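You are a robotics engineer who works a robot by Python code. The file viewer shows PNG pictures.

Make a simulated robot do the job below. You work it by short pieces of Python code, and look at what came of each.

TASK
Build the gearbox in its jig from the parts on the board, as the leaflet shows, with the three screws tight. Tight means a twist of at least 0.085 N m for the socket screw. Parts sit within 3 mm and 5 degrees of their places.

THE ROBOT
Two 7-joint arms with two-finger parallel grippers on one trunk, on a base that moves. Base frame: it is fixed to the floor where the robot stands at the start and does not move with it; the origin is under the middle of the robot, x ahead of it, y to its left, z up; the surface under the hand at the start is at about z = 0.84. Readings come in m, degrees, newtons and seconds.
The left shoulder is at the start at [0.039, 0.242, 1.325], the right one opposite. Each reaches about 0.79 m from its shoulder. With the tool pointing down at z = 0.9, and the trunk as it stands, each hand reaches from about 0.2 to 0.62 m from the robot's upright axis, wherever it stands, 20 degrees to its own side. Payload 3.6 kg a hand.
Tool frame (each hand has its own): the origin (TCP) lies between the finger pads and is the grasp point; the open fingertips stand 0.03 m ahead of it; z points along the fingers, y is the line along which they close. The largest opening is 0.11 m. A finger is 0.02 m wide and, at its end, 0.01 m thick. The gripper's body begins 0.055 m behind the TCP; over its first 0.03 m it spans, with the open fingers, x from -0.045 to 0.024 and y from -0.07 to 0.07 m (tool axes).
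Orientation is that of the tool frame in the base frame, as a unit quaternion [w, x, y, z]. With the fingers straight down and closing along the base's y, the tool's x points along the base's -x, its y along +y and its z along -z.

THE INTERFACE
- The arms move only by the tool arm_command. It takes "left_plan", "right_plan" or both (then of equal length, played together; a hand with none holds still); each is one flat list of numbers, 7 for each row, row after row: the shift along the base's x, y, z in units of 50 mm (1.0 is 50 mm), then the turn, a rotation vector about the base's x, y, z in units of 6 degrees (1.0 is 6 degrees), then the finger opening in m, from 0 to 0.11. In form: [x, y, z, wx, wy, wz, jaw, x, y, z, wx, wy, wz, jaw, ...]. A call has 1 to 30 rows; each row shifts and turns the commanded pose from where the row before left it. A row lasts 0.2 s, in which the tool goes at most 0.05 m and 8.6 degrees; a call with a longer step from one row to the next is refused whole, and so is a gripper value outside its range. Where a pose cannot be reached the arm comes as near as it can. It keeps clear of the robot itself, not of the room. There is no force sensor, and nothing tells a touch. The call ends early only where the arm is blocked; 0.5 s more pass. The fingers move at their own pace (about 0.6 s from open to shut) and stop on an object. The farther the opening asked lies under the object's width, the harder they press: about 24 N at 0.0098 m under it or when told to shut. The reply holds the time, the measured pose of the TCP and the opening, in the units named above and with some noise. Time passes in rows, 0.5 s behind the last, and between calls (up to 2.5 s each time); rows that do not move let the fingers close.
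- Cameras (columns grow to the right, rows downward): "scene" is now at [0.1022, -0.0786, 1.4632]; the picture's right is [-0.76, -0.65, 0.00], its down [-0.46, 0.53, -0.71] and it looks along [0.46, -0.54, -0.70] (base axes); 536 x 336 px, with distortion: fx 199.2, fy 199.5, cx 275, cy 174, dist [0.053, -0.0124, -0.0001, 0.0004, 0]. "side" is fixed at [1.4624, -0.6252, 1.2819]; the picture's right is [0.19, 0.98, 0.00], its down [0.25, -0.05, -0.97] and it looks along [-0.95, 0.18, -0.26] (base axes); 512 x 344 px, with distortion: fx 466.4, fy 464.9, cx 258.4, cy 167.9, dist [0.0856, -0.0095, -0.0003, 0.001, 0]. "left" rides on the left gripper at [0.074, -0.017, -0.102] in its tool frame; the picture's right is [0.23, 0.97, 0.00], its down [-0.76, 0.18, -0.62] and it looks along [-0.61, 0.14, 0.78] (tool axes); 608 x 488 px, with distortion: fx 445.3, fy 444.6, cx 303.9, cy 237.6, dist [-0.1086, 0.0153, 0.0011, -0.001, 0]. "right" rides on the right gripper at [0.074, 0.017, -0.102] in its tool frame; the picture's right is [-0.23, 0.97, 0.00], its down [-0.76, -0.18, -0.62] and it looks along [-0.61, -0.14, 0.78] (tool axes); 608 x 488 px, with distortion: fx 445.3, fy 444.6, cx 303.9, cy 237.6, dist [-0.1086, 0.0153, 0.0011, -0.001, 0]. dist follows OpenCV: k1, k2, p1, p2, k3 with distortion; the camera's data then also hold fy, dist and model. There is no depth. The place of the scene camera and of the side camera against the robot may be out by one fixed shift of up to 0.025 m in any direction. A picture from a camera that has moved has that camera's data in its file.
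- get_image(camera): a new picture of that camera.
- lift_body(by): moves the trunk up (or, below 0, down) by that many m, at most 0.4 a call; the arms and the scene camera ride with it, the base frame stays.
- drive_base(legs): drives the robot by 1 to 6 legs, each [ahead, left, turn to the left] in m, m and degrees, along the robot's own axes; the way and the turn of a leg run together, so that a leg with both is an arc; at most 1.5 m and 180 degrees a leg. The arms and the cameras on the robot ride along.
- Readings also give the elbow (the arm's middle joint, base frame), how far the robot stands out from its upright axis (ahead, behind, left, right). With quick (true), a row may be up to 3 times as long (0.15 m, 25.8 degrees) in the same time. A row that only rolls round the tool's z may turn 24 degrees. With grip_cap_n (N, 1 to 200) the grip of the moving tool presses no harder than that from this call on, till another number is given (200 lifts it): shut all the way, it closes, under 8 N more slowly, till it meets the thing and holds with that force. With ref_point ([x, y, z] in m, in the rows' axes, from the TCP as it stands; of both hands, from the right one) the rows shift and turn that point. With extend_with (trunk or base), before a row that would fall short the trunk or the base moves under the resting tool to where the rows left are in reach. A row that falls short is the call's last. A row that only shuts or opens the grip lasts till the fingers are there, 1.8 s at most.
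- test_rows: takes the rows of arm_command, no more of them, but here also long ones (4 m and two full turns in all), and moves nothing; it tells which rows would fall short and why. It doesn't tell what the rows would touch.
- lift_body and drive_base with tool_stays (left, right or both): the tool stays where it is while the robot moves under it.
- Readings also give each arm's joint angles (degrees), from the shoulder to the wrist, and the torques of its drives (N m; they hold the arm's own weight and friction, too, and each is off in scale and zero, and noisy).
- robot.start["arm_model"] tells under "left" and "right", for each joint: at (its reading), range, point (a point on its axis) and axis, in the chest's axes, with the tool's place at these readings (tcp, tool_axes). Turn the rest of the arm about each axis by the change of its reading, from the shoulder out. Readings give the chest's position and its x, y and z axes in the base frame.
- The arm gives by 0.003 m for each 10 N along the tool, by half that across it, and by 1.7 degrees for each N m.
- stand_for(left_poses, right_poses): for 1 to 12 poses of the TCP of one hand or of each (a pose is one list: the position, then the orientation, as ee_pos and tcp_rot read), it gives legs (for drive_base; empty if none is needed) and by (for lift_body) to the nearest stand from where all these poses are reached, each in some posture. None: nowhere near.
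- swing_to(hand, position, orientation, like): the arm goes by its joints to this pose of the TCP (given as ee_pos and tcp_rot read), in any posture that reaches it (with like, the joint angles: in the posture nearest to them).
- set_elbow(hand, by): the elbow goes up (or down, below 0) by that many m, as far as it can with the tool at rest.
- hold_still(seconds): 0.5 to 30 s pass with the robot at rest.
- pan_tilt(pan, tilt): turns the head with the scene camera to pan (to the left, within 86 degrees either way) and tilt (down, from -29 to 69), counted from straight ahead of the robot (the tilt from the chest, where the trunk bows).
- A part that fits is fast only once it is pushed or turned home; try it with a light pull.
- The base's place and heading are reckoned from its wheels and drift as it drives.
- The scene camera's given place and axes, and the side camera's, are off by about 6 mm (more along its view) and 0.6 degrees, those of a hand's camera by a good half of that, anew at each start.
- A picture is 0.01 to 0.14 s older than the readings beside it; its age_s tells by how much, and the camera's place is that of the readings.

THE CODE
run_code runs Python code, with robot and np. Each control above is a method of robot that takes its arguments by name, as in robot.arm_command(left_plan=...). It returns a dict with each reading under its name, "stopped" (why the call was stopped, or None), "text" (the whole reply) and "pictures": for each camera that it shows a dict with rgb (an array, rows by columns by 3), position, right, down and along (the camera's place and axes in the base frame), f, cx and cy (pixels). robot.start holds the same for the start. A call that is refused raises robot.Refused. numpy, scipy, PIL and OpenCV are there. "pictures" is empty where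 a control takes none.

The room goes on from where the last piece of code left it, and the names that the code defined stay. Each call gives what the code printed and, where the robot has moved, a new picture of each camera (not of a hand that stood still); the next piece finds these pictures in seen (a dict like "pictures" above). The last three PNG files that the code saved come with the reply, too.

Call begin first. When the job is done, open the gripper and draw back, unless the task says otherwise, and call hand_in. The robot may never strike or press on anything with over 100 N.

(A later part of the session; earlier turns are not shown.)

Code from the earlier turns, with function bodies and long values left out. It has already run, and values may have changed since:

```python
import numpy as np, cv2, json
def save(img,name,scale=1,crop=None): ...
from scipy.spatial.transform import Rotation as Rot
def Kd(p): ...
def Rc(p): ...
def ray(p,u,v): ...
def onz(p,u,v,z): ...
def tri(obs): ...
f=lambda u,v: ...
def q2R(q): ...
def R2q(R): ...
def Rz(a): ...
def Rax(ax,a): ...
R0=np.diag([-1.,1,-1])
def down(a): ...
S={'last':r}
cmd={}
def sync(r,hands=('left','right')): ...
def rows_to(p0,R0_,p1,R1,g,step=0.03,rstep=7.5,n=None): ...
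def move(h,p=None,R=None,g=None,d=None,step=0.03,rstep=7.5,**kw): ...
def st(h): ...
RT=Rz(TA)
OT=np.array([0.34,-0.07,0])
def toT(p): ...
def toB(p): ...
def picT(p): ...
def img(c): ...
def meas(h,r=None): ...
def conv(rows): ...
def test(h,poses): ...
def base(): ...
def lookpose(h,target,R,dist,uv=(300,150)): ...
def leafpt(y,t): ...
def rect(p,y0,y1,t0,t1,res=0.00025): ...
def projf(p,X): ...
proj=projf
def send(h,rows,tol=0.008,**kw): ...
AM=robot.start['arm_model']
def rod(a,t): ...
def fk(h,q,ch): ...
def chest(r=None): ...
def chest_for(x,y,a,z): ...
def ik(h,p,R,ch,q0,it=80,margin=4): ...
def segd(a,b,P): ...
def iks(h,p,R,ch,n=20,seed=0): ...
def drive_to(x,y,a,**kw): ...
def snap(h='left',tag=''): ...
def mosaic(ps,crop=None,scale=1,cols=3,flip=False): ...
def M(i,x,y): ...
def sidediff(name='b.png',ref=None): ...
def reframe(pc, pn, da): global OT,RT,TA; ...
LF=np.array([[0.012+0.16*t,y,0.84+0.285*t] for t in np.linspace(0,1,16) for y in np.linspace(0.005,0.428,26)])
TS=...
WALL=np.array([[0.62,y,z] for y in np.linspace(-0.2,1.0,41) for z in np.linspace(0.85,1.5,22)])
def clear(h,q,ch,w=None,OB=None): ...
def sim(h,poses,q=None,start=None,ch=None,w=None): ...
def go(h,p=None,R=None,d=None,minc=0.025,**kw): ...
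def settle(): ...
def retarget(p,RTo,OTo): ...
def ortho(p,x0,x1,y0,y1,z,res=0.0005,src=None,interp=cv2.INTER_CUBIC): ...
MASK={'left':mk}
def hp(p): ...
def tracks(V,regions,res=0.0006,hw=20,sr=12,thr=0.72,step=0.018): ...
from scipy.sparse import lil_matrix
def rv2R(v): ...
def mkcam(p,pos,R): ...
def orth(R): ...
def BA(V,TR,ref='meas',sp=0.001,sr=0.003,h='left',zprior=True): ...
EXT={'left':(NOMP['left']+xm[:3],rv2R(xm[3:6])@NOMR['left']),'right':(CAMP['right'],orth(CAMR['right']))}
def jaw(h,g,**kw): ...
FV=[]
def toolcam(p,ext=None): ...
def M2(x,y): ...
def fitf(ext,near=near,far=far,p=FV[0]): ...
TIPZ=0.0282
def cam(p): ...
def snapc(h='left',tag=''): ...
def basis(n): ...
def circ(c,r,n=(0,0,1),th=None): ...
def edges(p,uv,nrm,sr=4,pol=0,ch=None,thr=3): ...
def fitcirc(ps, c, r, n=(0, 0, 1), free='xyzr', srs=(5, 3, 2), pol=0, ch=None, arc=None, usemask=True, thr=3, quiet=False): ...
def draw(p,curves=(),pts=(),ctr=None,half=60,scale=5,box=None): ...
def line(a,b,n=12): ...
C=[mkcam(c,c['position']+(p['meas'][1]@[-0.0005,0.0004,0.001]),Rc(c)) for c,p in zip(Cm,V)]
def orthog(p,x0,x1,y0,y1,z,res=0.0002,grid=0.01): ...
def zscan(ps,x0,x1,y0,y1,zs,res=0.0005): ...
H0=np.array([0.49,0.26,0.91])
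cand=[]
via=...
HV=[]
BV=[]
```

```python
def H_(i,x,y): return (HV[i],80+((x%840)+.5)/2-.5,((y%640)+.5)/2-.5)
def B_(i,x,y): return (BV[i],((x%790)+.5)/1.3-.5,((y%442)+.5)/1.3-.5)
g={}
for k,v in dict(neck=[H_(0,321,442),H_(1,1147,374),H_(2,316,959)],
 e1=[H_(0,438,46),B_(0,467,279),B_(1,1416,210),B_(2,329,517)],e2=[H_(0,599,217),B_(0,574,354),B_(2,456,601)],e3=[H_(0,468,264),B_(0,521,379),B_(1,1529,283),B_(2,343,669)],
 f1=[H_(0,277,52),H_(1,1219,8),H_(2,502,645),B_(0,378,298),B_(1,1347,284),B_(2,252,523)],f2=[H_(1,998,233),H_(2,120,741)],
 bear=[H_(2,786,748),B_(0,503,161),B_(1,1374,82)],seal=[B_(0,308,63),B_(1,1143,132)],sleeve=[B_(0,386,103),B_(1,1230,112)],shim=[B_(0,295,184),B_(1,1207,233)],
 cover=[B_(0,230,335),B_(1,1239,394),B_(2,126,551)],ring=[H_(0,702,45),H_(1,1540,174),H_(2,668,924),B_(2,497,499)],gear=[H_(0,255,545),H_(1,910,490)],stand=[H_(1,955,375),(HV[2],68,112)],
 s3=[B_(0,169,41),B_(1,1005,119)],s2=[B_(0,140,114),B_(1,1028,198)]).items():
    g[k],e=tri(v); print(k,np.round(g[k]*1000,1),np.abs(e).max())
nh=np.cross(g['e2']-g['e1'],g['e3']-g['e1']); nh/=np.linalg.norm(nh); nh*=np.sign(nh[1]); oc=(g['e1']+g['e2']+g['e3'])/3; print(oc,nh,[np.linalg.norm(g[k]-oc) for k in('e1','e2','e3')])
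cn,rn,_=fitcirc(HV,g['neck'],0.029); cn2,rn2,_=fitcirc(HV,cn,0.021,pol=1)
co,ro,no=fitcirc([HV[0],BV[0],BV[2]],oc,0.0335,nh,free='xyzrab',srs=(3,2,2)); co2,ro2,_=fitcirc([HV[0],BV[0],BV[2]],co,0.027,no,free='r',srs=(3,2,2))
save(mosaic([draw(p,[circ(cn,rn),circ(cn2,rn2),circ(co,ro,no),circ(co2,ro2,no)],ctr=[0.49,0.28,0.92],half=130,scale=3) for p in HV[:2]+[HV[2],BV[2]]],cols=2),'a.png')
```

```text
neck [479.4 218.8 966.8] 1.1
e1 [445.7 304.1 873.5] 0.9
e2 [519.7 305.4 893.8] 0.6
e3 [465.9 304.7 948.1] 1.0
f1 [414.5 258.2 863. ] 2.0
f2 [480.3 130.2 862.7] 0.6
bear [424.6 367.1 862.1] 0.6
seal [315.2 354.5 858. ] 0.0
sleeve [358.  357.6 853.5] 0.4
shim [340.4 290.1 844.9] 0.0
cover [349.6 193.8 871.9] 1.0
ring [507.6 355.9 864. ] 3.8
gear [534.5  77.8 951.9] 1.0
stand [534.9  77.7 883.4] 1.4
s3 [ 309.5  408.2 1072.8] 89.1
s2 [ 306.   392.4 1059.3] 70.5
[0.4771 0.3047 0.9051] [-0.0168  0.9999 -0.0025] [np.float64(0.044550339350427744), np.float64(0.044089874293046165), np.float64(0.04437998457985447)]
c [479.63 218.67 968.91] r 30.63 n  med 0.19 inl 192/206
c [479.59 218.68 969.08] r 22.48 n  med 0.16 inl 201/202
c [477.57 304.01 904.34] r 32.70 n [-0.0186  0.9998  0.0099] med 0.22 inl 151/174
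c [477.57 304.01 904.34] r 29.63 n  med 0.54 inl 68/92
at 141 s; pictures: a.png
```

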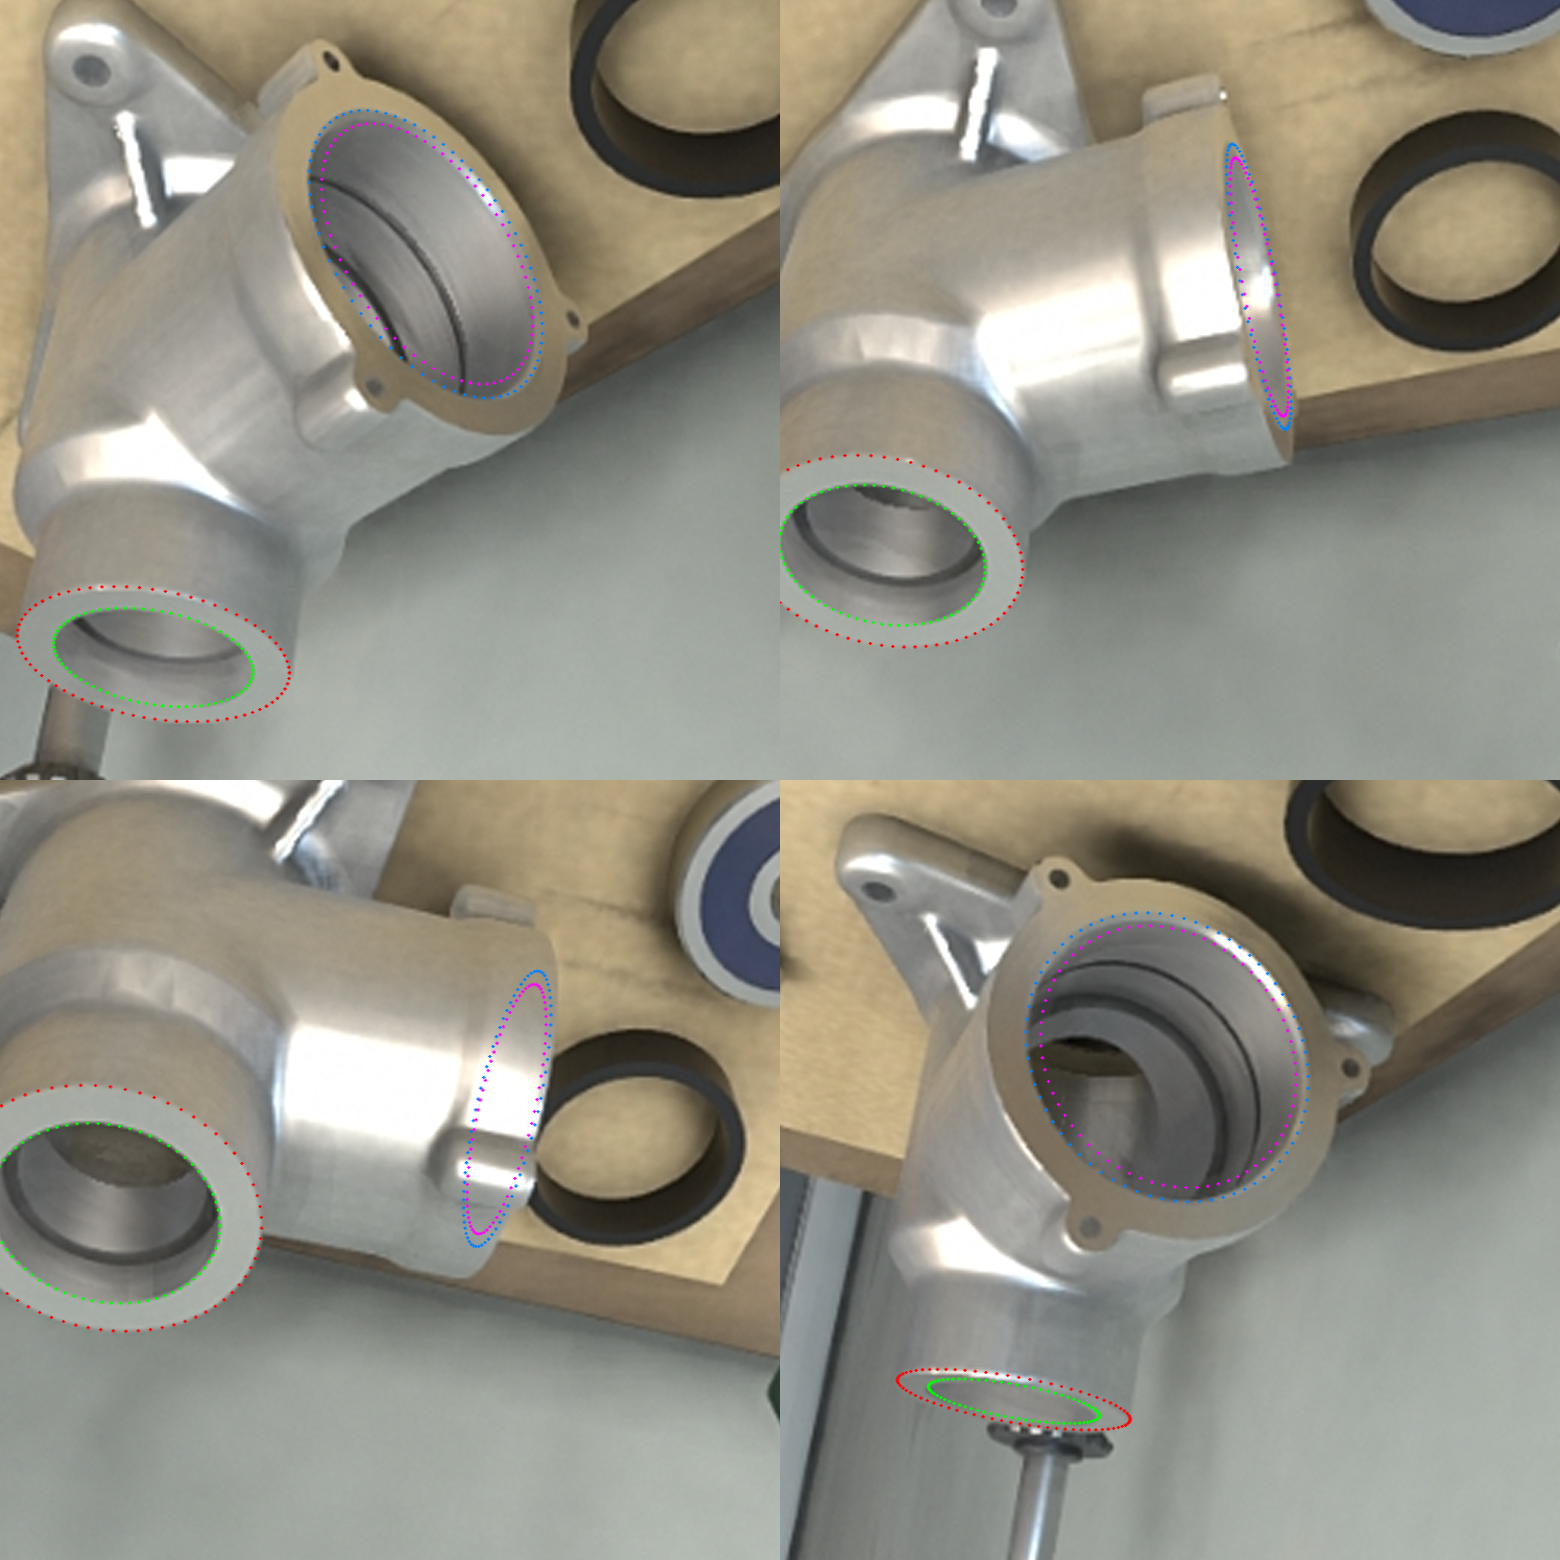

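```python
from scipy.optimize._numdiff import approx_derivative,group_columns
import scipy.sparse.linalg as sl
def BA2(V,TR,sp=0.0005,sr=0.0012,quiet=False):
    nv=len(V); ti=np.array([i for i,t in enumerate(TR) for _ in t[1]]); vi=np.array([k for t in TR for k,_ in t[1]]); uv=np.array([u for t in TR for _,u in t[1]])
    X0=np.array([t[0] for t in TR]); keep=np.ones(len(ti),bool); x=np.r_[np.zeros(6*nv),X0.ravel()]
    def cams(x):
        out=[]
        for k,p in enumerate(V):
            d=x[6*k:6*k+6]; tp,tR=p['tool']; tp=tp+d[:3]; tR=rv2R(d[3:])@tR; E=EXT[p['h']]
            q=mkcam(p,tp+tR@E[0],tR@E[1]); q['tool']=(tp,tR); out.append(q)
        return out
    def rep(x):
        C=cams(x); X=x[6*nv:].reshape(-1,3); e=np.zeros((len(ti),2))
        for k in range(nv): m=vi==k; e[m]=proj(C[k],X[ti[m]])-uv[m]
        return e
    def res(x):
        e=rep(x)*keep[:,None]/0.3; n=np.linalg.norm(e,axis=1,keepdims=True); e=e/(1+(n/2)**2)**0.25
        return np.r_[e.ravel(),(x[:6*nv].reshape(-1,6)/np.r_[[sp]*3,[sr]*3]).ravel(),(x[6*nv:]-X0.ravel())/0.02]
    N=len(x); Sp=lil_matrix((2*len(ti)+N,N))
    for o,(t,k) in enumerate(zip(ti,vi)):
        for a in(0,1): Sp[2*o+a,6*k:6*k+6]=1; Sp[2*o+a,6*nv+3*t:3+6*nv+3*t]=1
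    for i in range(N): Sp[2*len(ti)+i,i]=1
    Sp=Sp.tocsr(); G=group_columns(Sp)
    for it in range(18):
        f=res(x); J=approx_derivative(res,x,method='2-point',abs_step=1e-7,sparsity=(Sp,G),f0=f)
        dx=sl.spsolve((J.T@J).tocsc(),-J.T@f); a=1
        while a>0.01 and (res(x+a*dx)**2).sum()>(f**2).sum(): a/=2
        x=x+a*dx
        if it in(8,13): keep=np.linalg.norm(rep(x),axis=1)<(2 if it==8 else 1)
    e=np.linalg.norm(rep(x),axis=1); X=x[6*nv:].reshape(-1,3)
    if not quiet: print('inl %.2f rms %.2f'%(keep.mean(),np.sqrt((e[keep]**2).mean())),'n',np.bincount(vi[keep],minlength=nv),'max shift mm %.1f'%(np.abs(x[:6*nv].reshape(-1,6)[:,:3]).max()*1000),'z',[(z,round(float(np.median(X[X0[:,2]==z,2])),4)) for z in np.unique(X0[:,2]).tolist()])
    return cams(x),X
AV=HV+BV
TRb=tracks(AV,[(0.24,0.56,0.10,0.40,0.849),(0.24,0.56,0.43,0.50,0.8397)],res=0.0005,hw=16,sr=8,thr=0.6,step=0.012)
AV2,Xb=BA2(AV,TRb)
ZB=0.849
PR={}
for k,c,r_,ps,pol in [('bear_in',[0.4246,0.3671,0.865],0.014,[2,3,4],-1),('bear_blue',[0.4246,0.3671,0.865],0.0265,[2,3,4],1),('seal',[0.3152,0.3545,0.858],0.015,[3,4],0),('sleeve',[0.358,0.3576,0.859],0.0125,[3,4],0),('shim',[0.3404,0.2901,0.857],0.030,[3,4],0),('ring',[0.5076,0.3559,0.867],0.030,[0,1,2,5],1)]:
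    print(k); PR[k]=fitcirc([AV2[i] for i in ps],c,r_,pol=pol)
save(mosaic([draw(AV2[i],[circ(*v) for v in PR.values()],box=(100,0,608,240),scale=3) for i in(3,4)],cols=1),'a.png')
```

```text
inl 0.98 rms 0.21 n [23 29 17 42 46 27] max shift mm 0.6 z [(0.8397, 0.8397), (0.849, 0.8497)]
bear_in
c [424.18 366.67 864.81] r 14.59 n  med 0.08 inl 216/216
bear_blue
c [424.18 366.69 864.84] r 26.51 n  med 0.08 inl 216/216
seal
c [315.46 354.25 857.07] r 15.65 n  med 0.32 inl 117/126
sleeve
c [358.4  358.55 863.37] r 11.17 n  med 0.32 inl 85/113
shim
c [339.79 294.66 859.43] r 31.49 n  med 0.08 inl 140/143
ring
c [508.34 355.31 866.11] r 31.68 n  med 0.18 inl 200/204
at 141 s; pictures: a.png
```

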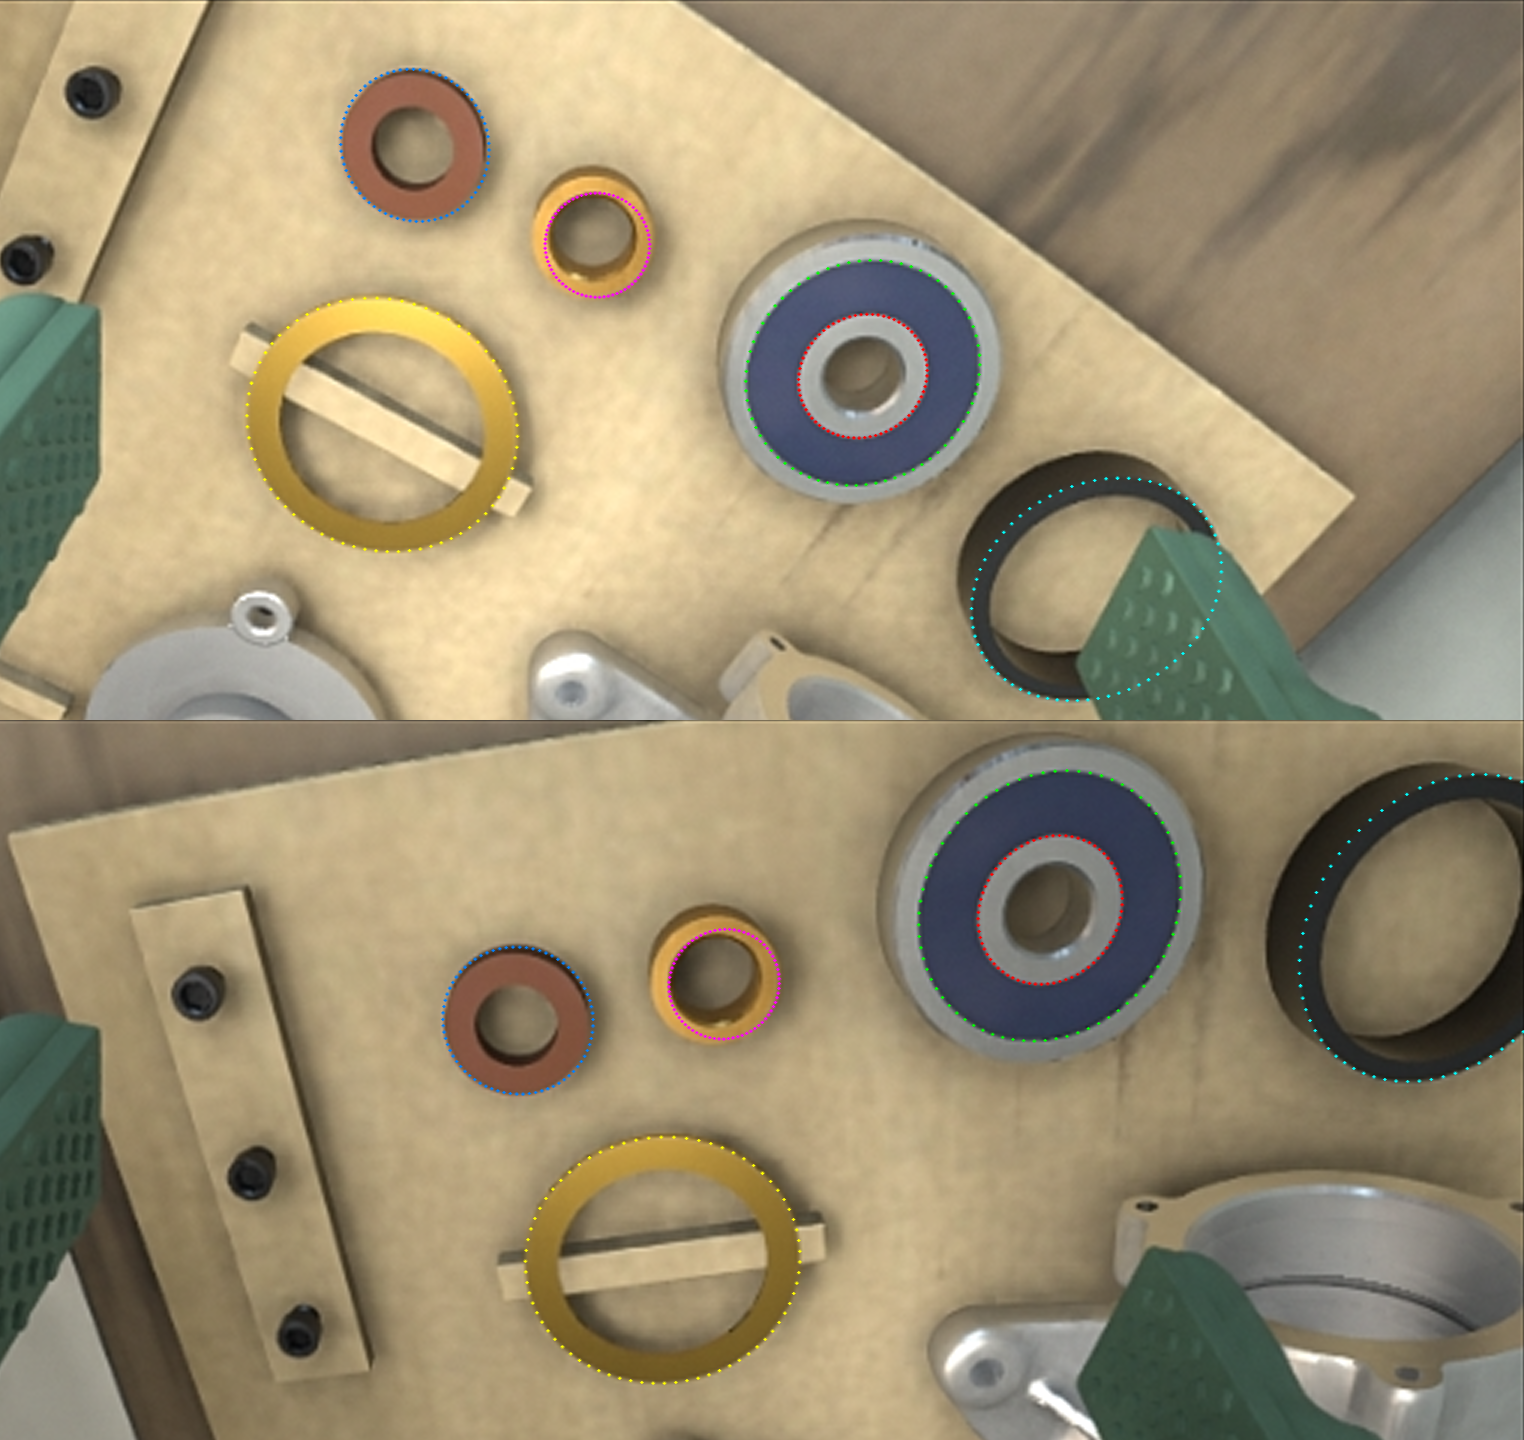

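```python
ZB=0.8497; ZT=0.8397
REG=[((0.07,0.2,0.465,0.62,0.8538),C),((0.24,0.42,0.44,0.72,ZT),C),((0.01,0.22,0.65,0.76,ZT),C),((0.23,0.55,0.10,0.39,ZB),AV2)]
def buildmap():
    MAP=[]; res=0.0006; hw=20
    for (x0,x1,y0,y1,z),Vs in REG:
        m=(hw+5)*res; X1=x1+m; Y1=y1+m; H=[hp(p) for p in Vs]
        O=[ortho(p,x0-m,X1,y0-m,Y1,z,res,hh) for p,hh in zip(Vs,H)]
        Mk=[ortho(p,x0-m,X1,y0-m,Y1,z,res,MASK[p['h']]*(np.abs(hh)<0.2).astype(np.uint8),cv2.INTER_NEAREST) for p,hh in zip(Vs,H)]
        for x in np.arange(x0,x1+1e-6,0.012):
            for y in np.arange(y0,y1+1e-6,0.012):
                i=int(round((X1-x)/res)); j=int(round((Y1-y)/res))
                Ps=[O[k][i-hw:i+hw+1,j-hw:j+hw+1] for k in range(len(Vs)) if Mk[k][i-hw:i+hw+1,j-hw:j+hw+1].all()]
                if len(Ps)<2: continue
                med=np.median(Ps,0); cc=np.array([np.corrcoef(med.ravel(),a.ravel())[0,1] for a in Ps])
                good=[a for a,c in zip(Ps,cc) if c>(0.7 if len(Ps)>2 else 0.88)]
                if len(good)>=2: MAP.append((np.array([X1-i*res,Y1-j*res,z]),np.mean(good,0).astype(np.float32)))
    return MAP
MAP=buildmap(); print(len(MAP),np.unique([m[0][2] for m in MAP],return_counts=True))
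def matchmap(p,sr=40,thr=0.6,mask=None):
    res=0.0006; hw=20; H=hp(p); out=[]; cache={}
    for X,T_ in MAP:
        u,v=proj(p,X)[0]
        if not(15<u<593 and 15<v<330) or (X-p['position'])@p['along']<0.05: continue
        if mask is not None and not mask[int(v),int(u)]: continue
        z=X[2]
        if z not in cache: cache[z]=ortho(p,-0.1,0.65,0.0,0.85,z,res,H)
        fi=(0.65-X[0])/res; fj=(0.85-X[1])/res; i=int(round(fi)); j=int(round(fj))
        W=cache[z][i-hw-sr:i+hw+sr+1,j-hw-sr:j+hw+sr+1]
        c=cv2.matchTemplate(W,T_,cv2.TM_CCOEFF_NORMED); a,b=np.unravel_index(c.argmax(),c.shape)
        if c[a,b]<thr or min(a,b)==0 or max(a,b)>=min(c.shape)-1: continue
        g=np.array([c[a+1,b]-c[a-1,b],c[a,b+1]-c[a,b-1]])/2; xy=(c[a+1,b+1]+c[a-1,b-1]-c[a+1,b-1]-c[a-1,b+1])/4
        Hs=np.array([[c[a+1,b]+c[a-1,b]-2*c[a,b],xy],[xy,c[a,b+1]+c[a,b-1]-2*c[a,b]]])
        if np.linalg.eigvalsh(-Hs)[0]<0.005: continue
        dd=-np.linalg.solve(Hs,g)
        if np.abs(dd).max()<1: out.append((X,np.array([0.65-(i+a-sr+dd[0])*res,0.85-(j+b-sr+dd[1])*res,z])))
    return out
def rigid2(A,B):
    a,b=A.mean(0),B.mean(0); A_,B_=A-a,B-b; th=np.arctan2((A_[:,0]*B_[:,1]-A_[:,1]*B_[:,0]).sum(),(A_*B_).sum()); R=Rz(np.degrees(th))[:2,:2]; return R,b-R@a,np.degrees(th)
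def register(ps,sr=50,apply=True):
    for rep in range(2):
        m=[x for p in ps for x in matchmap(p,sr if rep==0 else 6)]
        A=np.array([x[0][:2] for x in m]); B=np.array([x[1][:2] for x in m]); rng=np.random.default_rng(0); best=np.zeros(len(m),bool)
        for _ in range(400):
            k=rng.choice(len(m),2,replace=False); R,t,th=rigid2(A[k],B[k]); inl=np.linalg.norm(A@R.T+t-B,axis=1)<0.0015
            if abs(th)<8 and inl.sum()>best.sum(): best=inl
        R,t,th=rigid2(A[best],B[best]); c=A[best].mean(0)
        print('reg',best.sum(),'/',len(m),'shift',np.round((R@c+t-c)*1000,1),'yaw %.2f'%th,'rms %.2f'%(np.sqrt((np.linalg.norm(A@R.T+t-B,axis=1)[best]**2).mean())*1000))
        if not apply: return
        if best.sum()<8: raise RuntimeError('registration')
        RTo,OTo=RT.copy(),OT.copy(); reframe(R@c+t,c,th)
        for p in ps:
            tl=p['tool']; retarget(p,RTo,OTo); A_=RT.T@RTo; p['tool']=(A_@tl[0]+RT.T@(OTo-OT),A_@tl[1])
register([cam(FV[0])],apply=False); register([BV[0]],apply=False)
# housing model
Hc=np.array([0.4795,0.2187,0.9045]); ha=np.array([-0.021,1,0]); ha/=np.linalg.norm(ha); hb=np.array([0,0,1.]); HR=np.stack([ha,hb,np.cross(ha,hb)],1)
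JY=-0.9; Jc=np.array([0.1295,0.5344,0.9055+0.047]); jb=Rz(JY)@[1,0,0]; JR=np.stack([[0,0,1],jb,np.cross([0,0,1],jb)],1)
def hgrasp(tilt,tipd,s):
    t=np.radians(tilt); d=np.array([np.cos(t),np.sin(t),0]); x=np.array([np.sin(t),-np.cos(t),0]); z=-d
    return d*(tipd+TIPZ)+x*s,np.stack([x,np.cross(z,x),z],1)
gp,gR=hgrasp(35,0.022,0.018); print(gp)
pick=(Hc+HR@gp,HR@gR); place=(Jc+JR@gp,JR@gR); print(pick,place)
for bx,by,ba,bz in [(-0.31,0.5,-65,1.2),(-0.31,0.5,-75,1.2),(-0.32,0.55,-70,1.18),(-0.32,0.45,-70,1.2),(-0.32,0.5,-60,1.15)]:
    ch=chest_for(bx,by,ba,bz); q,ok=ik('left',*pick,ch,S['last']['left_joint angles'])
    print((bx,by,ba,bz),ok,np.round(q),round(clear('left',q,ch),3),sim('left',[(pick[0]+[0,0,0.1],pick[1]),(np.array([0.36,0.52,1.1]),pick[1]),(np.array([0.2,0.55,1.12]),place[1]),(place[0]+[0,0,0.08],place[1]),place],q=q,start=pick,ch=ch,w=0.08))
```

```text
636 (array([0.8397, 0.8497, 0.8538]), array([470,  88,  78]))
reg 251 / 262 shift [-0.8 -0.2] yaw 0.06 rms 0.38
reg 56 / 57 shift [0.3 0.5] yaw -0.00 rms 0.39
[0.0514 0.014  0.    ]
(array([0.4784, 0.2701, 0.9185]), array([[-0.012 ,  0.9998,  0.0172],
       [ 0.5735,  0.021 , -0.819 ],
       [-0.8192,  0.    , -0.5736]])) (array([0.1435, 0.5342, 1.0039]), array([[-0.8191,  0.0157, -0.5735],
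       [ 0.0129,  0.9999,  0.009 ],
       [ 0.5736,  0.    , -0.8192]]))
(-0.31, 0.5, -65, 1.2) True [ 48.  70. -50.  47. 157. -58. -66.] 0.058 (False, np.float64(0.018), array([ 55., 125., -76., 128., 156., -89.,  81.]))
(-0.31, 0.5, -75, 1.2) True [ -7.  75.   4.  53. 159. -58. -68.] 0.058 (False, np.float64(0.014), array([ -64.,   34.,   77.,  131.,  162., -142.,  123.]))
(-0.32, 0.55, -70, 1.18) True [ 50.  72. -50.  45. 157. -58. -63.] 0.058 (False, np.float64(0.011), array([ 68., 126., -79., 127., 159., -99.,  93.]))
(-0.32, 0.45, -70, 1.2) True [  8.  75.  -9.  49. 160. -64. -68.] 0.037 (False, np.float64(0.016), array([ -64.,   35.,   77.,  128.,  162., -146.,  119.]))
(-0.32, 0.5, -60, 1.15) True [ 62.  68. -53.  51. 147. -62. -55.] 0.058 (False, np.float64(0.006), array([ 56., 124., -63., 129., 162., -99.,  89.]))
at 141 s; pictures: none, as the robot has not moved
```

```python
def ikc(h,p,R,ch,q0,it=25):
    # IK with a null-space pull away from the joint limits
    lim=np.array(AM[h]['range']); mid=lim.mean(1); hr=(lim[:,1]-lim[:,0])/2; q=np.array(q0,float)
    for k in range(it):
        pp,RR,pts,axs=fk(h,q,ch); e=np.r_[p-pp,0.2*Rot.from_matrix(R@RR.T).as_rotvec()]
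        J=np.vstack([np.cross(axs,pp-pts).T,0.2*axs.T]); Ji=J.T@np.linalg.inv(J@J.T+1e-4*np.eye(6))
        z=-((q-mid)/hr)**7*0.08*(k<it-5)
        dq=np.degrees(Ji@e+(np.eye(7)-np.linalg.pinv(J)@J)@z); m=np.abs(dq).max()
        if m>15: dq*=15/m
        q=np.clip(q+dq,lim[:,0]+2,lim[:,1]-2)
    return q,np.linalg.norm(e)<5e-4
def sim(h,poses,q=None,start=None,ch=None,w=None,verbose=False):
    q=np.array(S['last'][h+'_joint angles']) if q is None else q; p0,Ra=start or cmd[h]; ch=ch or chest(); c=9; allok=True; lim=np.array(AM[h]['range']); mg=999
    for p,R in poses:
        rv=Rot.from_matrix(R@Ra.T).as_rotvec(); n=max(1,int(np.ceil(max(np.linalg.norm(p-p0)/0.03,np.linalg.norm(rv)/0.2))))
        for k in range(1,n+1):
            q,ok=ikc(h,p0+(p-p0)*k/n,Rot.from_rotvec(rv*k/n).as_matrix()@Ra,ch,q,10); allok&=ok; c=min(c,clear(h,q,ch,w)); mg=min(mg,(q-lim[:,0]).min(),(lim[:,1]-q).min())
        p0,Ra=np.array(p),R
        if verbose: print('  ',np.round(q),np.round(fk(h,q,ch)[2][3],2),ok,round(clear(h,q,ch,w),3))
    return bool(allok),round(float(c),3),np.round(q),round(mg)
def fams(h,p,R,ch,n=24):
    out=[]
    for c,q,e in iks(h,p,R,ch,n):
        q,ok=ikc(h,np.array(p),R,ch,q,60)
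        if ok and all(np.abs(q-o).max()>30 for o in out): out.append(q)
    return out
path=[(pick[0]+[0,0,0.1],pick[1]),(np.array([0.36,0.52,1.1]),pick[1]),(np.array([0.2,0.55,1.12]),place[1]),(place[0]+[0,0,0.08],place[1]),place]
for b in [(-0.31,0.5,-65,1.2),(-0.31,0.6,-70,1.18)]:
    ch=chest_for(*b); print(b)
    for q in fams('left',*pick,ch): print(np.round(q),np.round(fk('left',q,ch)[2][3],2),sim('left',path,q=q,start=pick,ch=ch,w=0.08))
    for q in fams('left',*place,ch): print('  place',np.round(q),np.round(fk('left',q,ch)[2][3],2),round(clear('left',q,ch,0.08),3))
```

```text
(-0.31, 0.5, -65, 1.2)
[  94.   70. -131.   47. -152.  -53.  -89.] [0.25 0.54 1.17] (False, 0.008, array([ -11.,  145.,  -59.,  128., -162.,  -59.,   14.]), 2)
[ 34.  57.  -3.  47. 123. -73. -51.] [0.22 0.56 1.06] (False, 0.038, array([ -64.,   54.,   74.,  128.,  162., -135.,  124.]), 2)
[ 54.  71. -62.  47. -46.  56.  81.] [0.24 0.57 1.12] (False, 0.015, array([ -7., 145., -59., 128., -20.,  59., 169.]), 2)
[  80.   72. -107.   47.  -17.   53.   70.] [0.25 0.56 1.15] (False, 0.015, array([ -7., 145., -59., 128., -20.,  59., 169.]), 2)
[  35.   52.   10.   47. -115.   81.   86.] [0.21 0.54 1.04] (False, 0.023, array([ -46.,   50.,   66.,  128., -149.,  162.,  170.]), 2)
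[  88.   31.  119.   47.  -14. -104.  -83.] [0.21 0.39 1.14] (True, -0.024, array([ 106.,    6.,  102.,  128.,  -87., -108.,  -30.]), 15)
[  46.   36.   46.   47.   80. -104.  -46.] [0.19 0.47 1.02] (False, -0.003, array([ -64.,   54.,   74.,  128.,  162., -135.,  124.]), 2)
[ 81.  29. 107.  47. 113. 110.  34.] [0.2  0.39 1.11] (True, -0.054, array([ 98.,   4.,  98., 128.,  22., 120.,  70.]), 15)
  place [115.   8. 106. 128. -96. -97. -29.] [0.13 0.3  1.28] 0.039
  place [ -62.   53.   72.  128. -119.  139. -159.] [0.12 0.79 1.13] 0.039
  place [  90.  123.  -94.  128.  -98.  114. -151.] [0.13 0.79 1.21] 0.039
  place [136.  15. 115. 128.  19.  75. 116.] [0.14 0.37 1.37] 0.039
  place [  47.  127.  -72.  128.  -72.   84. -153.] [0.14 0.74 1.33] 0.039
  place [  78.  123.  -88.  128.  155. -105.   96.] [0.13 0.78 1.25] 0.039
  place [ 93.   4.  95. 128.  19. 127.  64.] [0.11 0.28 1.17] -0.017
(-0.31, 0.6, -70, 1.18)
[  97.   65. -134.   41. -151.  -51.  -84.] [0.25 0.56 1.15] (False, 0.013, array([  -4.,  145.,  -50.,  127., -162.,  -62.,   33.]), 2)
[ 46.  57. -14.  41. 121. -69. -49.] [0.23 0.58 1.06] (False, 0.038, array([ -62.,   63.,   74.,  127.,  162., -126.,  130.]), 2)
[ 57.  66. -50.  41. -63.  57.  91.] [0.24 0.59 1.09] (False, 0.02, array([ -8., 145., -50., 128., -11.,  63., 170.]), 2)
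[  45.   52.    3.   41. -115.   76.   91.] [0.22 0.57 1.04] (False, 0.014, array([ -27.,   57.,   55.,  127., -153.,  162.,  170.]), 2)
[  85.   68. -106.   41.  -20.   51.   78.] [0.25 0.58 1.13] (False, 0.02, array([ -8., 145., -50., 128., -11.,  63., 170.]), 2)
[ 54.  37.  42.  41.  73. -96. -46.] [0.2  0.51 1.02] (False, 0.032, array([ -62.,   63.,   74.,  127.,  162., -126.,  130.]), 2)
[ 90.  31. 117.  41. -16. -95. -79.] [0.2  0.44 1.12] (True, -0.035, array([ 115.,   -1.,  104.,  127.,  -87., -112.,  -13.]), 17)
[ 88.  31. 113.  41. 110.  97.  44.] [0.2  0.44 1.12] (True, -0.041, array([107.,  -3.,  99., 127.,  18., 123.,  83.]), 17)
  place [ -50.   61.   67.  127. -113.  135. -142.] [0.18 0.81 1.1 ] 0.039
  place [  39.  124.  -58.  127.  -64.   81. -143.] [0.18 0.76 1.32] 0.039
  place [134.   6. 115. 127.  20.  89. 118.] [0.09 0.39 1.35] 0.039
  place [ 121.    0.  107.  127.  -93. -104.  -13.] [0.07 0.35 1.29] 0.039
  place [ 106.  116.  -98.  127.  -99.  118. -137.] [0.18 0.81 1.16] 0.039
  place [  83.  116.  -83.  127.  158. -105.  110.] [0.18 0.81 1.21] 0.039
  place [104.  -3.  97. 127.  16. 128.  79.] [0.06 0.32 1.2 ] 0.003
at 141 s; pictures: none, as the robot has not moved
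```

```python
JIG=np.array([[0.183,y,z] for y in(0.495,0.572) for z in(0.93,0.974)]+[[0.13,0.535,0.916]])
OBS=np.vstack([LF,TS,WALL,JIG]); OBS0=np.vstack([LF,TS,WALL])
FL=np.diag([-1.,-1,1])
for tilt,tipd,s_ in[(25,0.022,0.012),(32,0.022,0.016)]:
  gp,gR=hgrasp(tilt,tipd,s_); gR=gR@FL
  pick=(Hc+HR@gp,HR@gR); place=(Jc+JR@gp,JR@gR)
  path=[(pick[0]+[0,0,0.1],pick[1]),(np.array([0.36,0.52,1.1]),pick[1]),(np.array([0.2,0.57,1.14]),place[1]),(place[0]+[0,0,0.08],place[1]),place]
  for b in [(-0.31,0.5,-65,1.22),(-0.31,0.58,-70,1.2)]:
    ch=chest_for(*b); print(tilt,b,gp)
    for q in fams('left',*pick,ch):
        if q[2]<20: print(np.round(q),np.round(fk('left',q,ch)[2][3],2),round(clear('left',q,ch),3),sim('left',path,q=q,start=pick,ch=ch,w=0.08))
```

```text
25 (-0.31, 0.5, -65, 1.22) [0.0506 0.0103 0.    ]
[ 37.  50.   5.  33. 126. -77. 113.] [0.21 0.53 1.06] 0.038 (False, 0.035, array([ -64.,   41.,  112.,  142.,  115., -119.,  170.]), 2)
[  40.   58.  -27.   33.  -61.   67. -112.] [0.22 0.55 1.09] 0.058 (False, 0.021, array([ 46., 127., -73., 134., -79.,  73.,  39.]), 2)
[  58.   65.  -81.   33.  -15.   62. -123.] [0.23 0.54 1.12] 0.056 (False, 0.021, array([ 48., 127., -74., 134., -80.,  74.,  39.]), 2)
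[  37.   50.    4.   33.  -95.   76. -110.] [0.21 0.53 1.06] 0.039 (False, 0.021, array([ -57.,   50.,   68.,  134., -130.,  137.,   25.]), 2)
25 (-0.31, 0.58, -70, 1.2) [0.0506 0.0103 0.    ]
[  67.   66.  -92.   34.   -7.   57. -120.] [0.24 0.56 1.12] 0.058 (False, 0.021, array([ 49., 124., -67., 135., -78.,  77.,  48.]), 2)
[ 41.  52.  -0.  34. 127. -70. 116.] [0.22 0.56 1.05] 0.026 (False, 0.029, array([ -64.,   39.,  117.,  142.,  114., -117.,  170.]), 2)
[  44.   60.  -29.   34.  -60.   62. -106.] [0.23 0.57 1.08] 0.051 (False, 0.021, array([ 48., 125., -66., 135., -77.,  76.,  48.]), 2)
[  41.   52.    2.   34.  -94.   71. -103.] [0.22 0.56 1.05] 0.025 (False, 0.021, array([ -52.,   56.,   68.,  135., -123.,  134.,   39.]), 2)
32 (-0.31, 0.5, -65, 1.22) [0.0511 0.013  0.    ]
[  41.   61.  -31.   39.  -67.   64. -102.] [0.23 0.55 1.1 ] 0.059 (False, 0.021, array([ 36., 126., -69., 129., -68.,  73.,  29.]), 2)
[ 37.  55.  -8.  39. 129. -71. 119.] [0.22 0.55 1.08] 0.05 (False, 0.054, array([ -64.,   40.,  115.,  142.,  116., -119.,  170.]), 2)
[  72.   67. -102.   39.  -10.   57. -118.] [0.24 0.54 1.15] 0.059 (True, 0.021, array([ 41., 125., -72., 129., -72.,  76.,  31.]), 3)
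[  37.   53.   -2.   39.  -97.   74. -100.] [0.21 0.54 1.07] 0.045 (False, 0.021, array([ -57.,   52.,   66.,  129., -126.,  139.,   22.]), 2)
32 (-0.31, 0.58, -70, 1.2) [0.0511 0.013  0.    ]
[  77.   67. -105.   38.  -10.   53. -112.] [0.25 0.56 1.14] 0.059 (True, 0.021, array([ 50., 122., -68., 129., -74.,  82.,  41.]), 8)
[ 47.  62. -34.  38. -68.  61. -96.] [0.23 0.58 1.09] 0.059 (False, 0.021, array([ 40., 124., -63., 129., -67.,  76.,  38.]), 2)
[ 42.  58. -15.  38. 130. -66. 122.] [0.23 0.57 1.07] 0.046 (False, 0.05, array([ -64.,   38.,  118.,  142.,  115., -116.,  170.]), 2)
[  41.   52.    3.   38. -106.   73.  -95.] [0.22 0.56 1.05] 0.029 (False, 0.021, array([ -51.,   57.,   66.,  129., -119.,  135.,   35.]), 2)
at 141 s; pictures: none, as the robot has not moved
```

```python
go('left',[0.3,0.55,1.15],down(-60)); go('left',[0.22,0.62,1.27],down(-45))
drive_to(-0.35,0.58,-70)
st('left')
```

```text
Traceback (most recent call last):
  File "code42", line 2, in <module>
    go('left',[0.3,0.55,1.15],down(-60)); go('left',[0.22,0.62,1.27],down(-45))
    ~~^^^^^^^^^^^^^^^^^^^^^^^^^^^^^^^^^^
  File "code26", line 24, in go
    ok,c,q=sim(h,[(p,R)]); t=test(h,[(p,R)])
    ^^^^^^
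ValueError: too many values to unpack (expected 3)
at 141 s; pictures: none, as the robot has not moved
```

```python
def go(h,p=None,R=None,d=None,minc=0.025,**kw):
    p=cmd[h][0] if p is None else np.array(p,float)
    if d is not None: p=p+np.array(d)
    R=cmd[h][1] if R is None else R
    o=sim(h,[(p,R)]); t=test(h,[(p,R)])
    if 'every row is in reach' not in t or o[1]<minc:
        print('NOT GOING',p,o,t); raise RuntimeError('plan')
    return move(h,p,R,**kw)
go('left',[0.3,0.55,1.15],down(-60)); go('left',[0.22,0.62,1.27],down(-45))
drive_to(-0.35,0.58,-70)
st('left')
```

```text
base (array([-0.3475,  0.5866]), -70.2) None [0.383, 0.321, 0.635, 0.612] []
left p [0.2614 0.5591 1.2697] err mm [0. 0. 0.] rot [0. 0. 0.] w 0.11 J [67.8, 113.9, -50.7, 108.9, 150.1, -127.1, 48.7] t 148.2
at 148 s; pictures: scene, right, left, side
```

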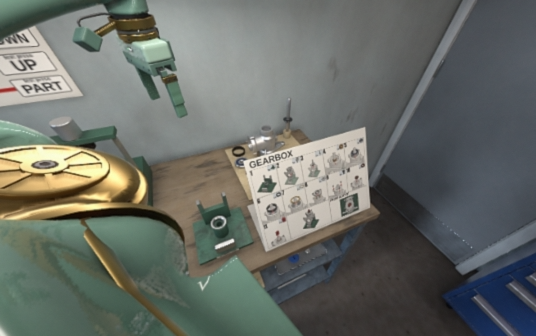

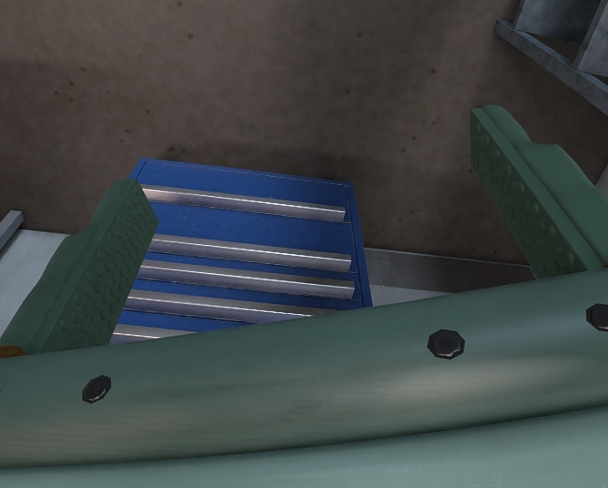

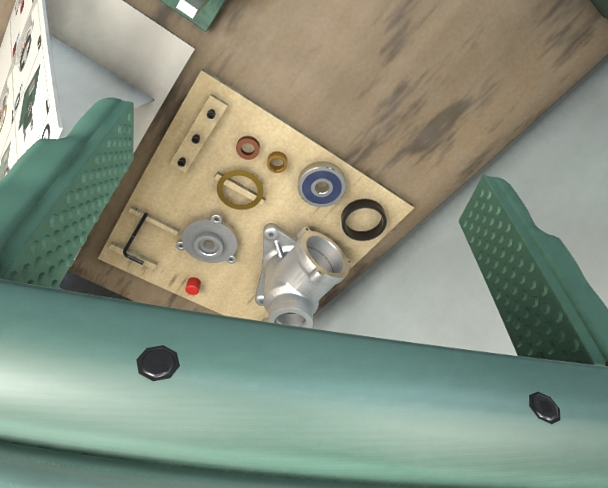

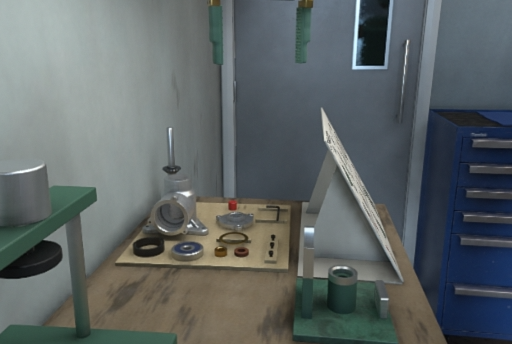

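```python
p=snapc(); register([p])
drive_to(-0.318,base()[0][1],base()[1])
p=snapc(); register([p])
def jpath(h,qa,qb,n=12):
    out=[]
    for t in np.linspace(0,1,n):
        q=np.array(qa)*(1-t)+np.array(qb)*t; out.append(np.r_[fk(h,q,chest())[0],clear(h,q,chest())])
    out=np.array(out); print('tcp min',out.min(0),'max',out[:,:3].max(0))
def swing(h,q):
    p,R,_,_=fk(h,q,chest())
    r=robot.swing_to(hand=h,position=[float(x) for x in toB(p)],orientation=R2q(RT@R),like=[float(x) for x in q]); sync(r,[h]); cmd[h]=(p,orth(R))
    print(r['stopped'],[l for l in r['text'].split('\n') if l.split(':')[0] not in r]); st(h)
q0=S['last']['left_joint angles']; qa=[70,75,-70,85,130,-25,-10]; qb=[70,75,-70,85,-45,25,-110]
print(q0,fk('left',qa,chest())[:2],fk('left',qb,chest())[:2]); jpath('left',q0,qa); jpath('left',qa,qb)
```

```text
reg 174 / 185 shift [1.5 5.1] yaw 0.65 rms 0.61
frame -102.65195437888886 [ 0.3821 -0.1222  0.    ] base (array([-0.3471,  0.5893]), np.float64(-70.85))
reg 172 / 179 shift [-0. -0.] yaw -0.00 rms 0.62
frame -102.65628011887064 [ 0.3821 -0.1221  0.    ] base (array([-0.3471,  0.5893]), np.float64(-70.84))
base (array([-0.3153,  0.5848]), np.float64(-70.94)) None [0.384, 0.323, 0.637, 0.609] []
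reg 156 / 166 shift [0.3 0.2] yaw 0.04 rms 0.68
frame -102.61397668155504 [ 0.3819 -0.1227  0.    ] base (array([-0.3155,  0.5852]), np.float64(-70.99))
reg 156 / 165 shift [-0.  0.] yaw -0.00 rms 0.65
frame -102.61404443980106 [ 0.3819 -0.1227  0.    ] base (array([-0.3155,  0.5851]), np.float64(-70.99))
[67.8, 113.9, -50.7, 108.9, 150.1, -127.1, 48.7] (array([0.3049, 0.1738, 1.2219]), array([[-0.4119,  0.9087, -0.0692],
       [ 0.3241,  0.0751, -0.943 ],
       [-0.8516, -0.4107, -0.3254]])) (array([0.291 , 0.1706, 1.2377]), array([[-0.712 , -0.6875, -0.1426],
       [-0.0699,  0.2714, -0.9599],
       [ 0.6986, -0.6736, -0.2414]]))
tcp min [0.2857 0.1738 1.2219 0.0867] max [0.3049 0.5552 1.2692]
tcp min [0.291  0.163  1.2219 0.0838] max [0.3574 0.1738 1.2838]
at 149 s; pictures: scene, right, left, side
```

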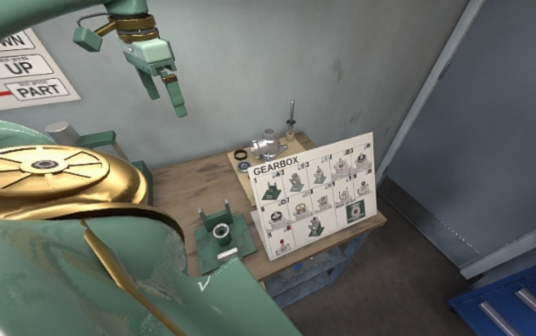

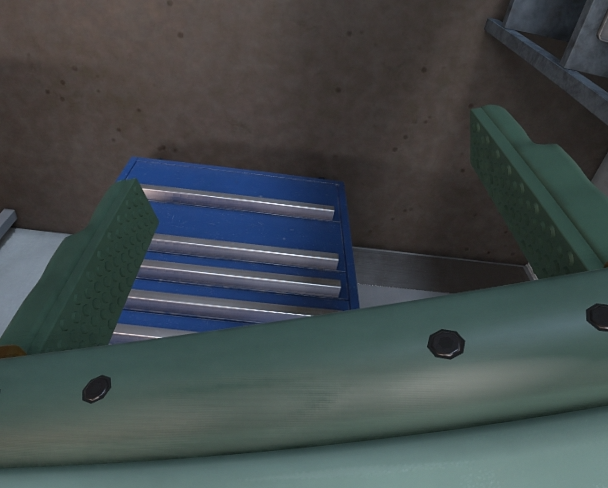

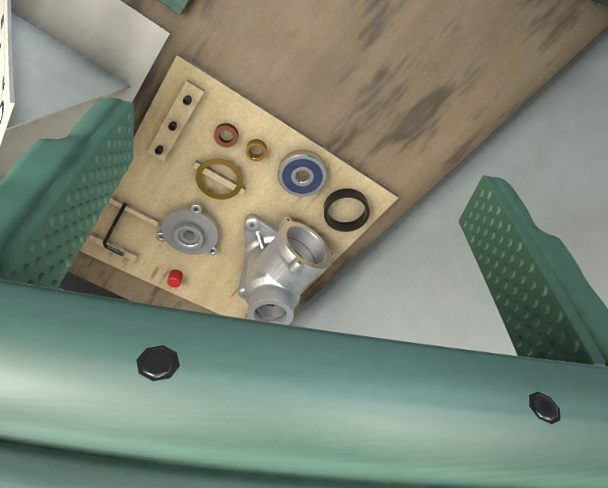

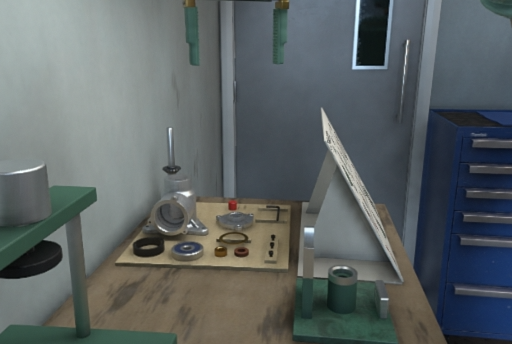

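```python
qa=[80,80,-70,85,130,-25,-10]; qb=[80,80,-70,85,-45,25,-110]
jpath('left',q0,qa); jpath('left',qa,qb)
swing('left',qa); swing('left',qb)
gp,gR=hgrasp(30,0.022,0.015); gR=gR@FL
pick=(Hc+HR@gp,HR@gR); place=(Jc+JR@gp,JR@gR)
pre=(pick[0]-pick[1][:,2]*0.13+[0,0,0.15],pick[1]); print(pre[0],sim('left',[pre]),test('left',[pre]))
```

```text
tcp min [0.2921 0.198  1.2561 0.1244] max [0.3471 0.5552 1.3245]
tcp min [0.3322 0.195  1.3245 0.1493] max [0.3965 0.2033 1.3892]
None []
left p [0.3475 0.1976 1.3245] err mm [ 0.4 -0.5  0. ] rot [0.39 0.04 0.02] w 0.11 J [78.2, 79.5, -68.6, 83.8, 131.6, -25.6, -11.8] t 152.1
None []
left p [0.3278 0.1954 1.3465] err mm [-0.7 -1.6 -0.1] rot [-0.18 -0.08  0.14] w 0.11 J [82.7, 80.3, -72.3, 85.3, -45.1, 24.7, -109.3] t 156.0
[0.4761 0.3822 1.1316] (True, 0.061, array([  65.,   85.,  -83.,   51.,  -29.,   58., -104.]), 49) every row is in reach
at 156 s; pictures: scene, right, left, side
```

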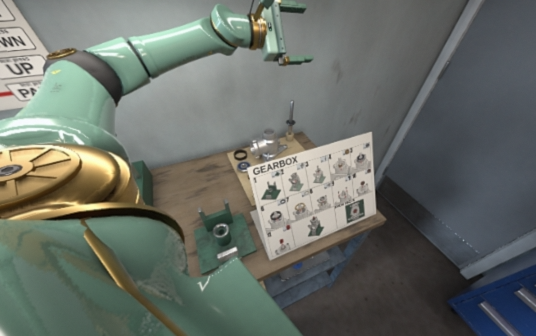

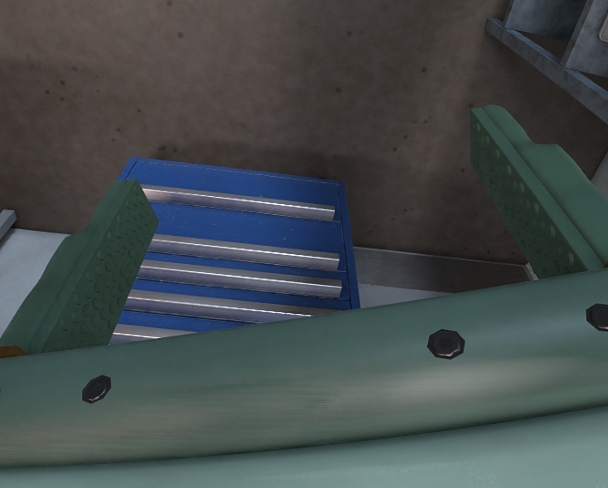

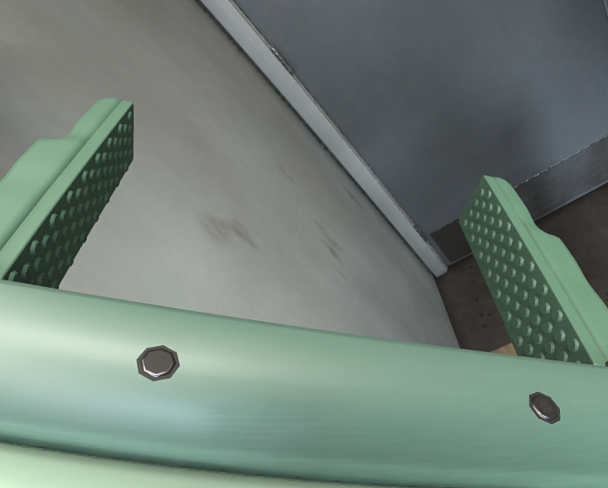

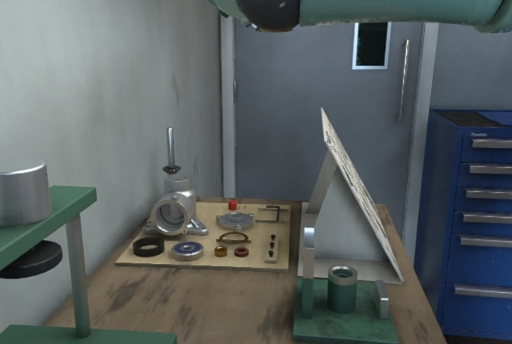

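```python
go('left',pre[0]+[-0.02,0,0.04],pre[1]); st('left')
def lift(by,**kw):
    r=robot.lift_body(by=by,**kw); sync(r); print('chest',chest()[0],r['stopped'],[l for l in r['text'].split('\n') if l.split(':')[0] not in r]); return r
lift(-0.12); st('left'); print(toT(S['last']['left_elbow']))
def slerp(Ra,Rb,t): return rv2R(Rot.from_matrix(Rb@Ra.T).as_rotvec()*t)@Ra
app=(pick[0]-pick[1][:,2]*0.10,pick[1])
path=[app,pick,(pick[0]+[0,0,0.08],pick[1]),(np.array([0.38,0.46,1.08]),pick[1]),(np.array([0.27,0.58,1.12]),place[1]),(place[0]+[0,0,0.08],place[1]),place]
print(sim('left',path,verbose=True,w=0.08)); print(test('left',path))
```

```text
left p [0.4579 0.3834 1.1719] err mm [1.9 1.1 0.3] rot [-0.04  0.09  0.1 ] w 0.11 J [67.9, 91.8, -80.3, 64.0, -35.8, 53.5, -93.1] t 158.6
chest [-0.3021  0.5445  1.2138] None []
left p [0.456  0.3822 1.0522] err mm [0. 0. 0.] rot [0. 0. 0.] w 0.11 J [45.1, 97.9, -61.3, 69.5, -22.5, 50.9, -100.2] t 161.1
[0.2259 0.7099 1.2359]
   [  45.   82.  -62.   51.  -26.   56. -108.] [0.24 0.66 1.17] True 0.06
   [  62.   55.  -65.   14.  -43.   68. -114.] [0.22 0.52 1.11] True 0.045
   [ 65.  71. -67.  42. -46.  57. -95.] [0.24 0.59 1.15] True 0.059
   [  58.  119.  -81.   96.  -11.   45. -107.] [0.17 0.79 1.29] True 0.076
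   [  4. 144. -59.  98. -39.  95. -14.] [0.14 0.65 1.45] True 0.124
   [ 22. 142. -51. 128. -45.  75.  23.] [0.12 0.71 1.44] True 0.029
   [ 18. 129. -55. 128. -53.  61.  33.] [0.17 0.71 1.39] True 0.025
(False, 0.021, array([ 18., 129., -55., 128., -53.,  61.,  33.]), 2)
every row is in reach
at 161 s; pictures: scene, right, left, side
```

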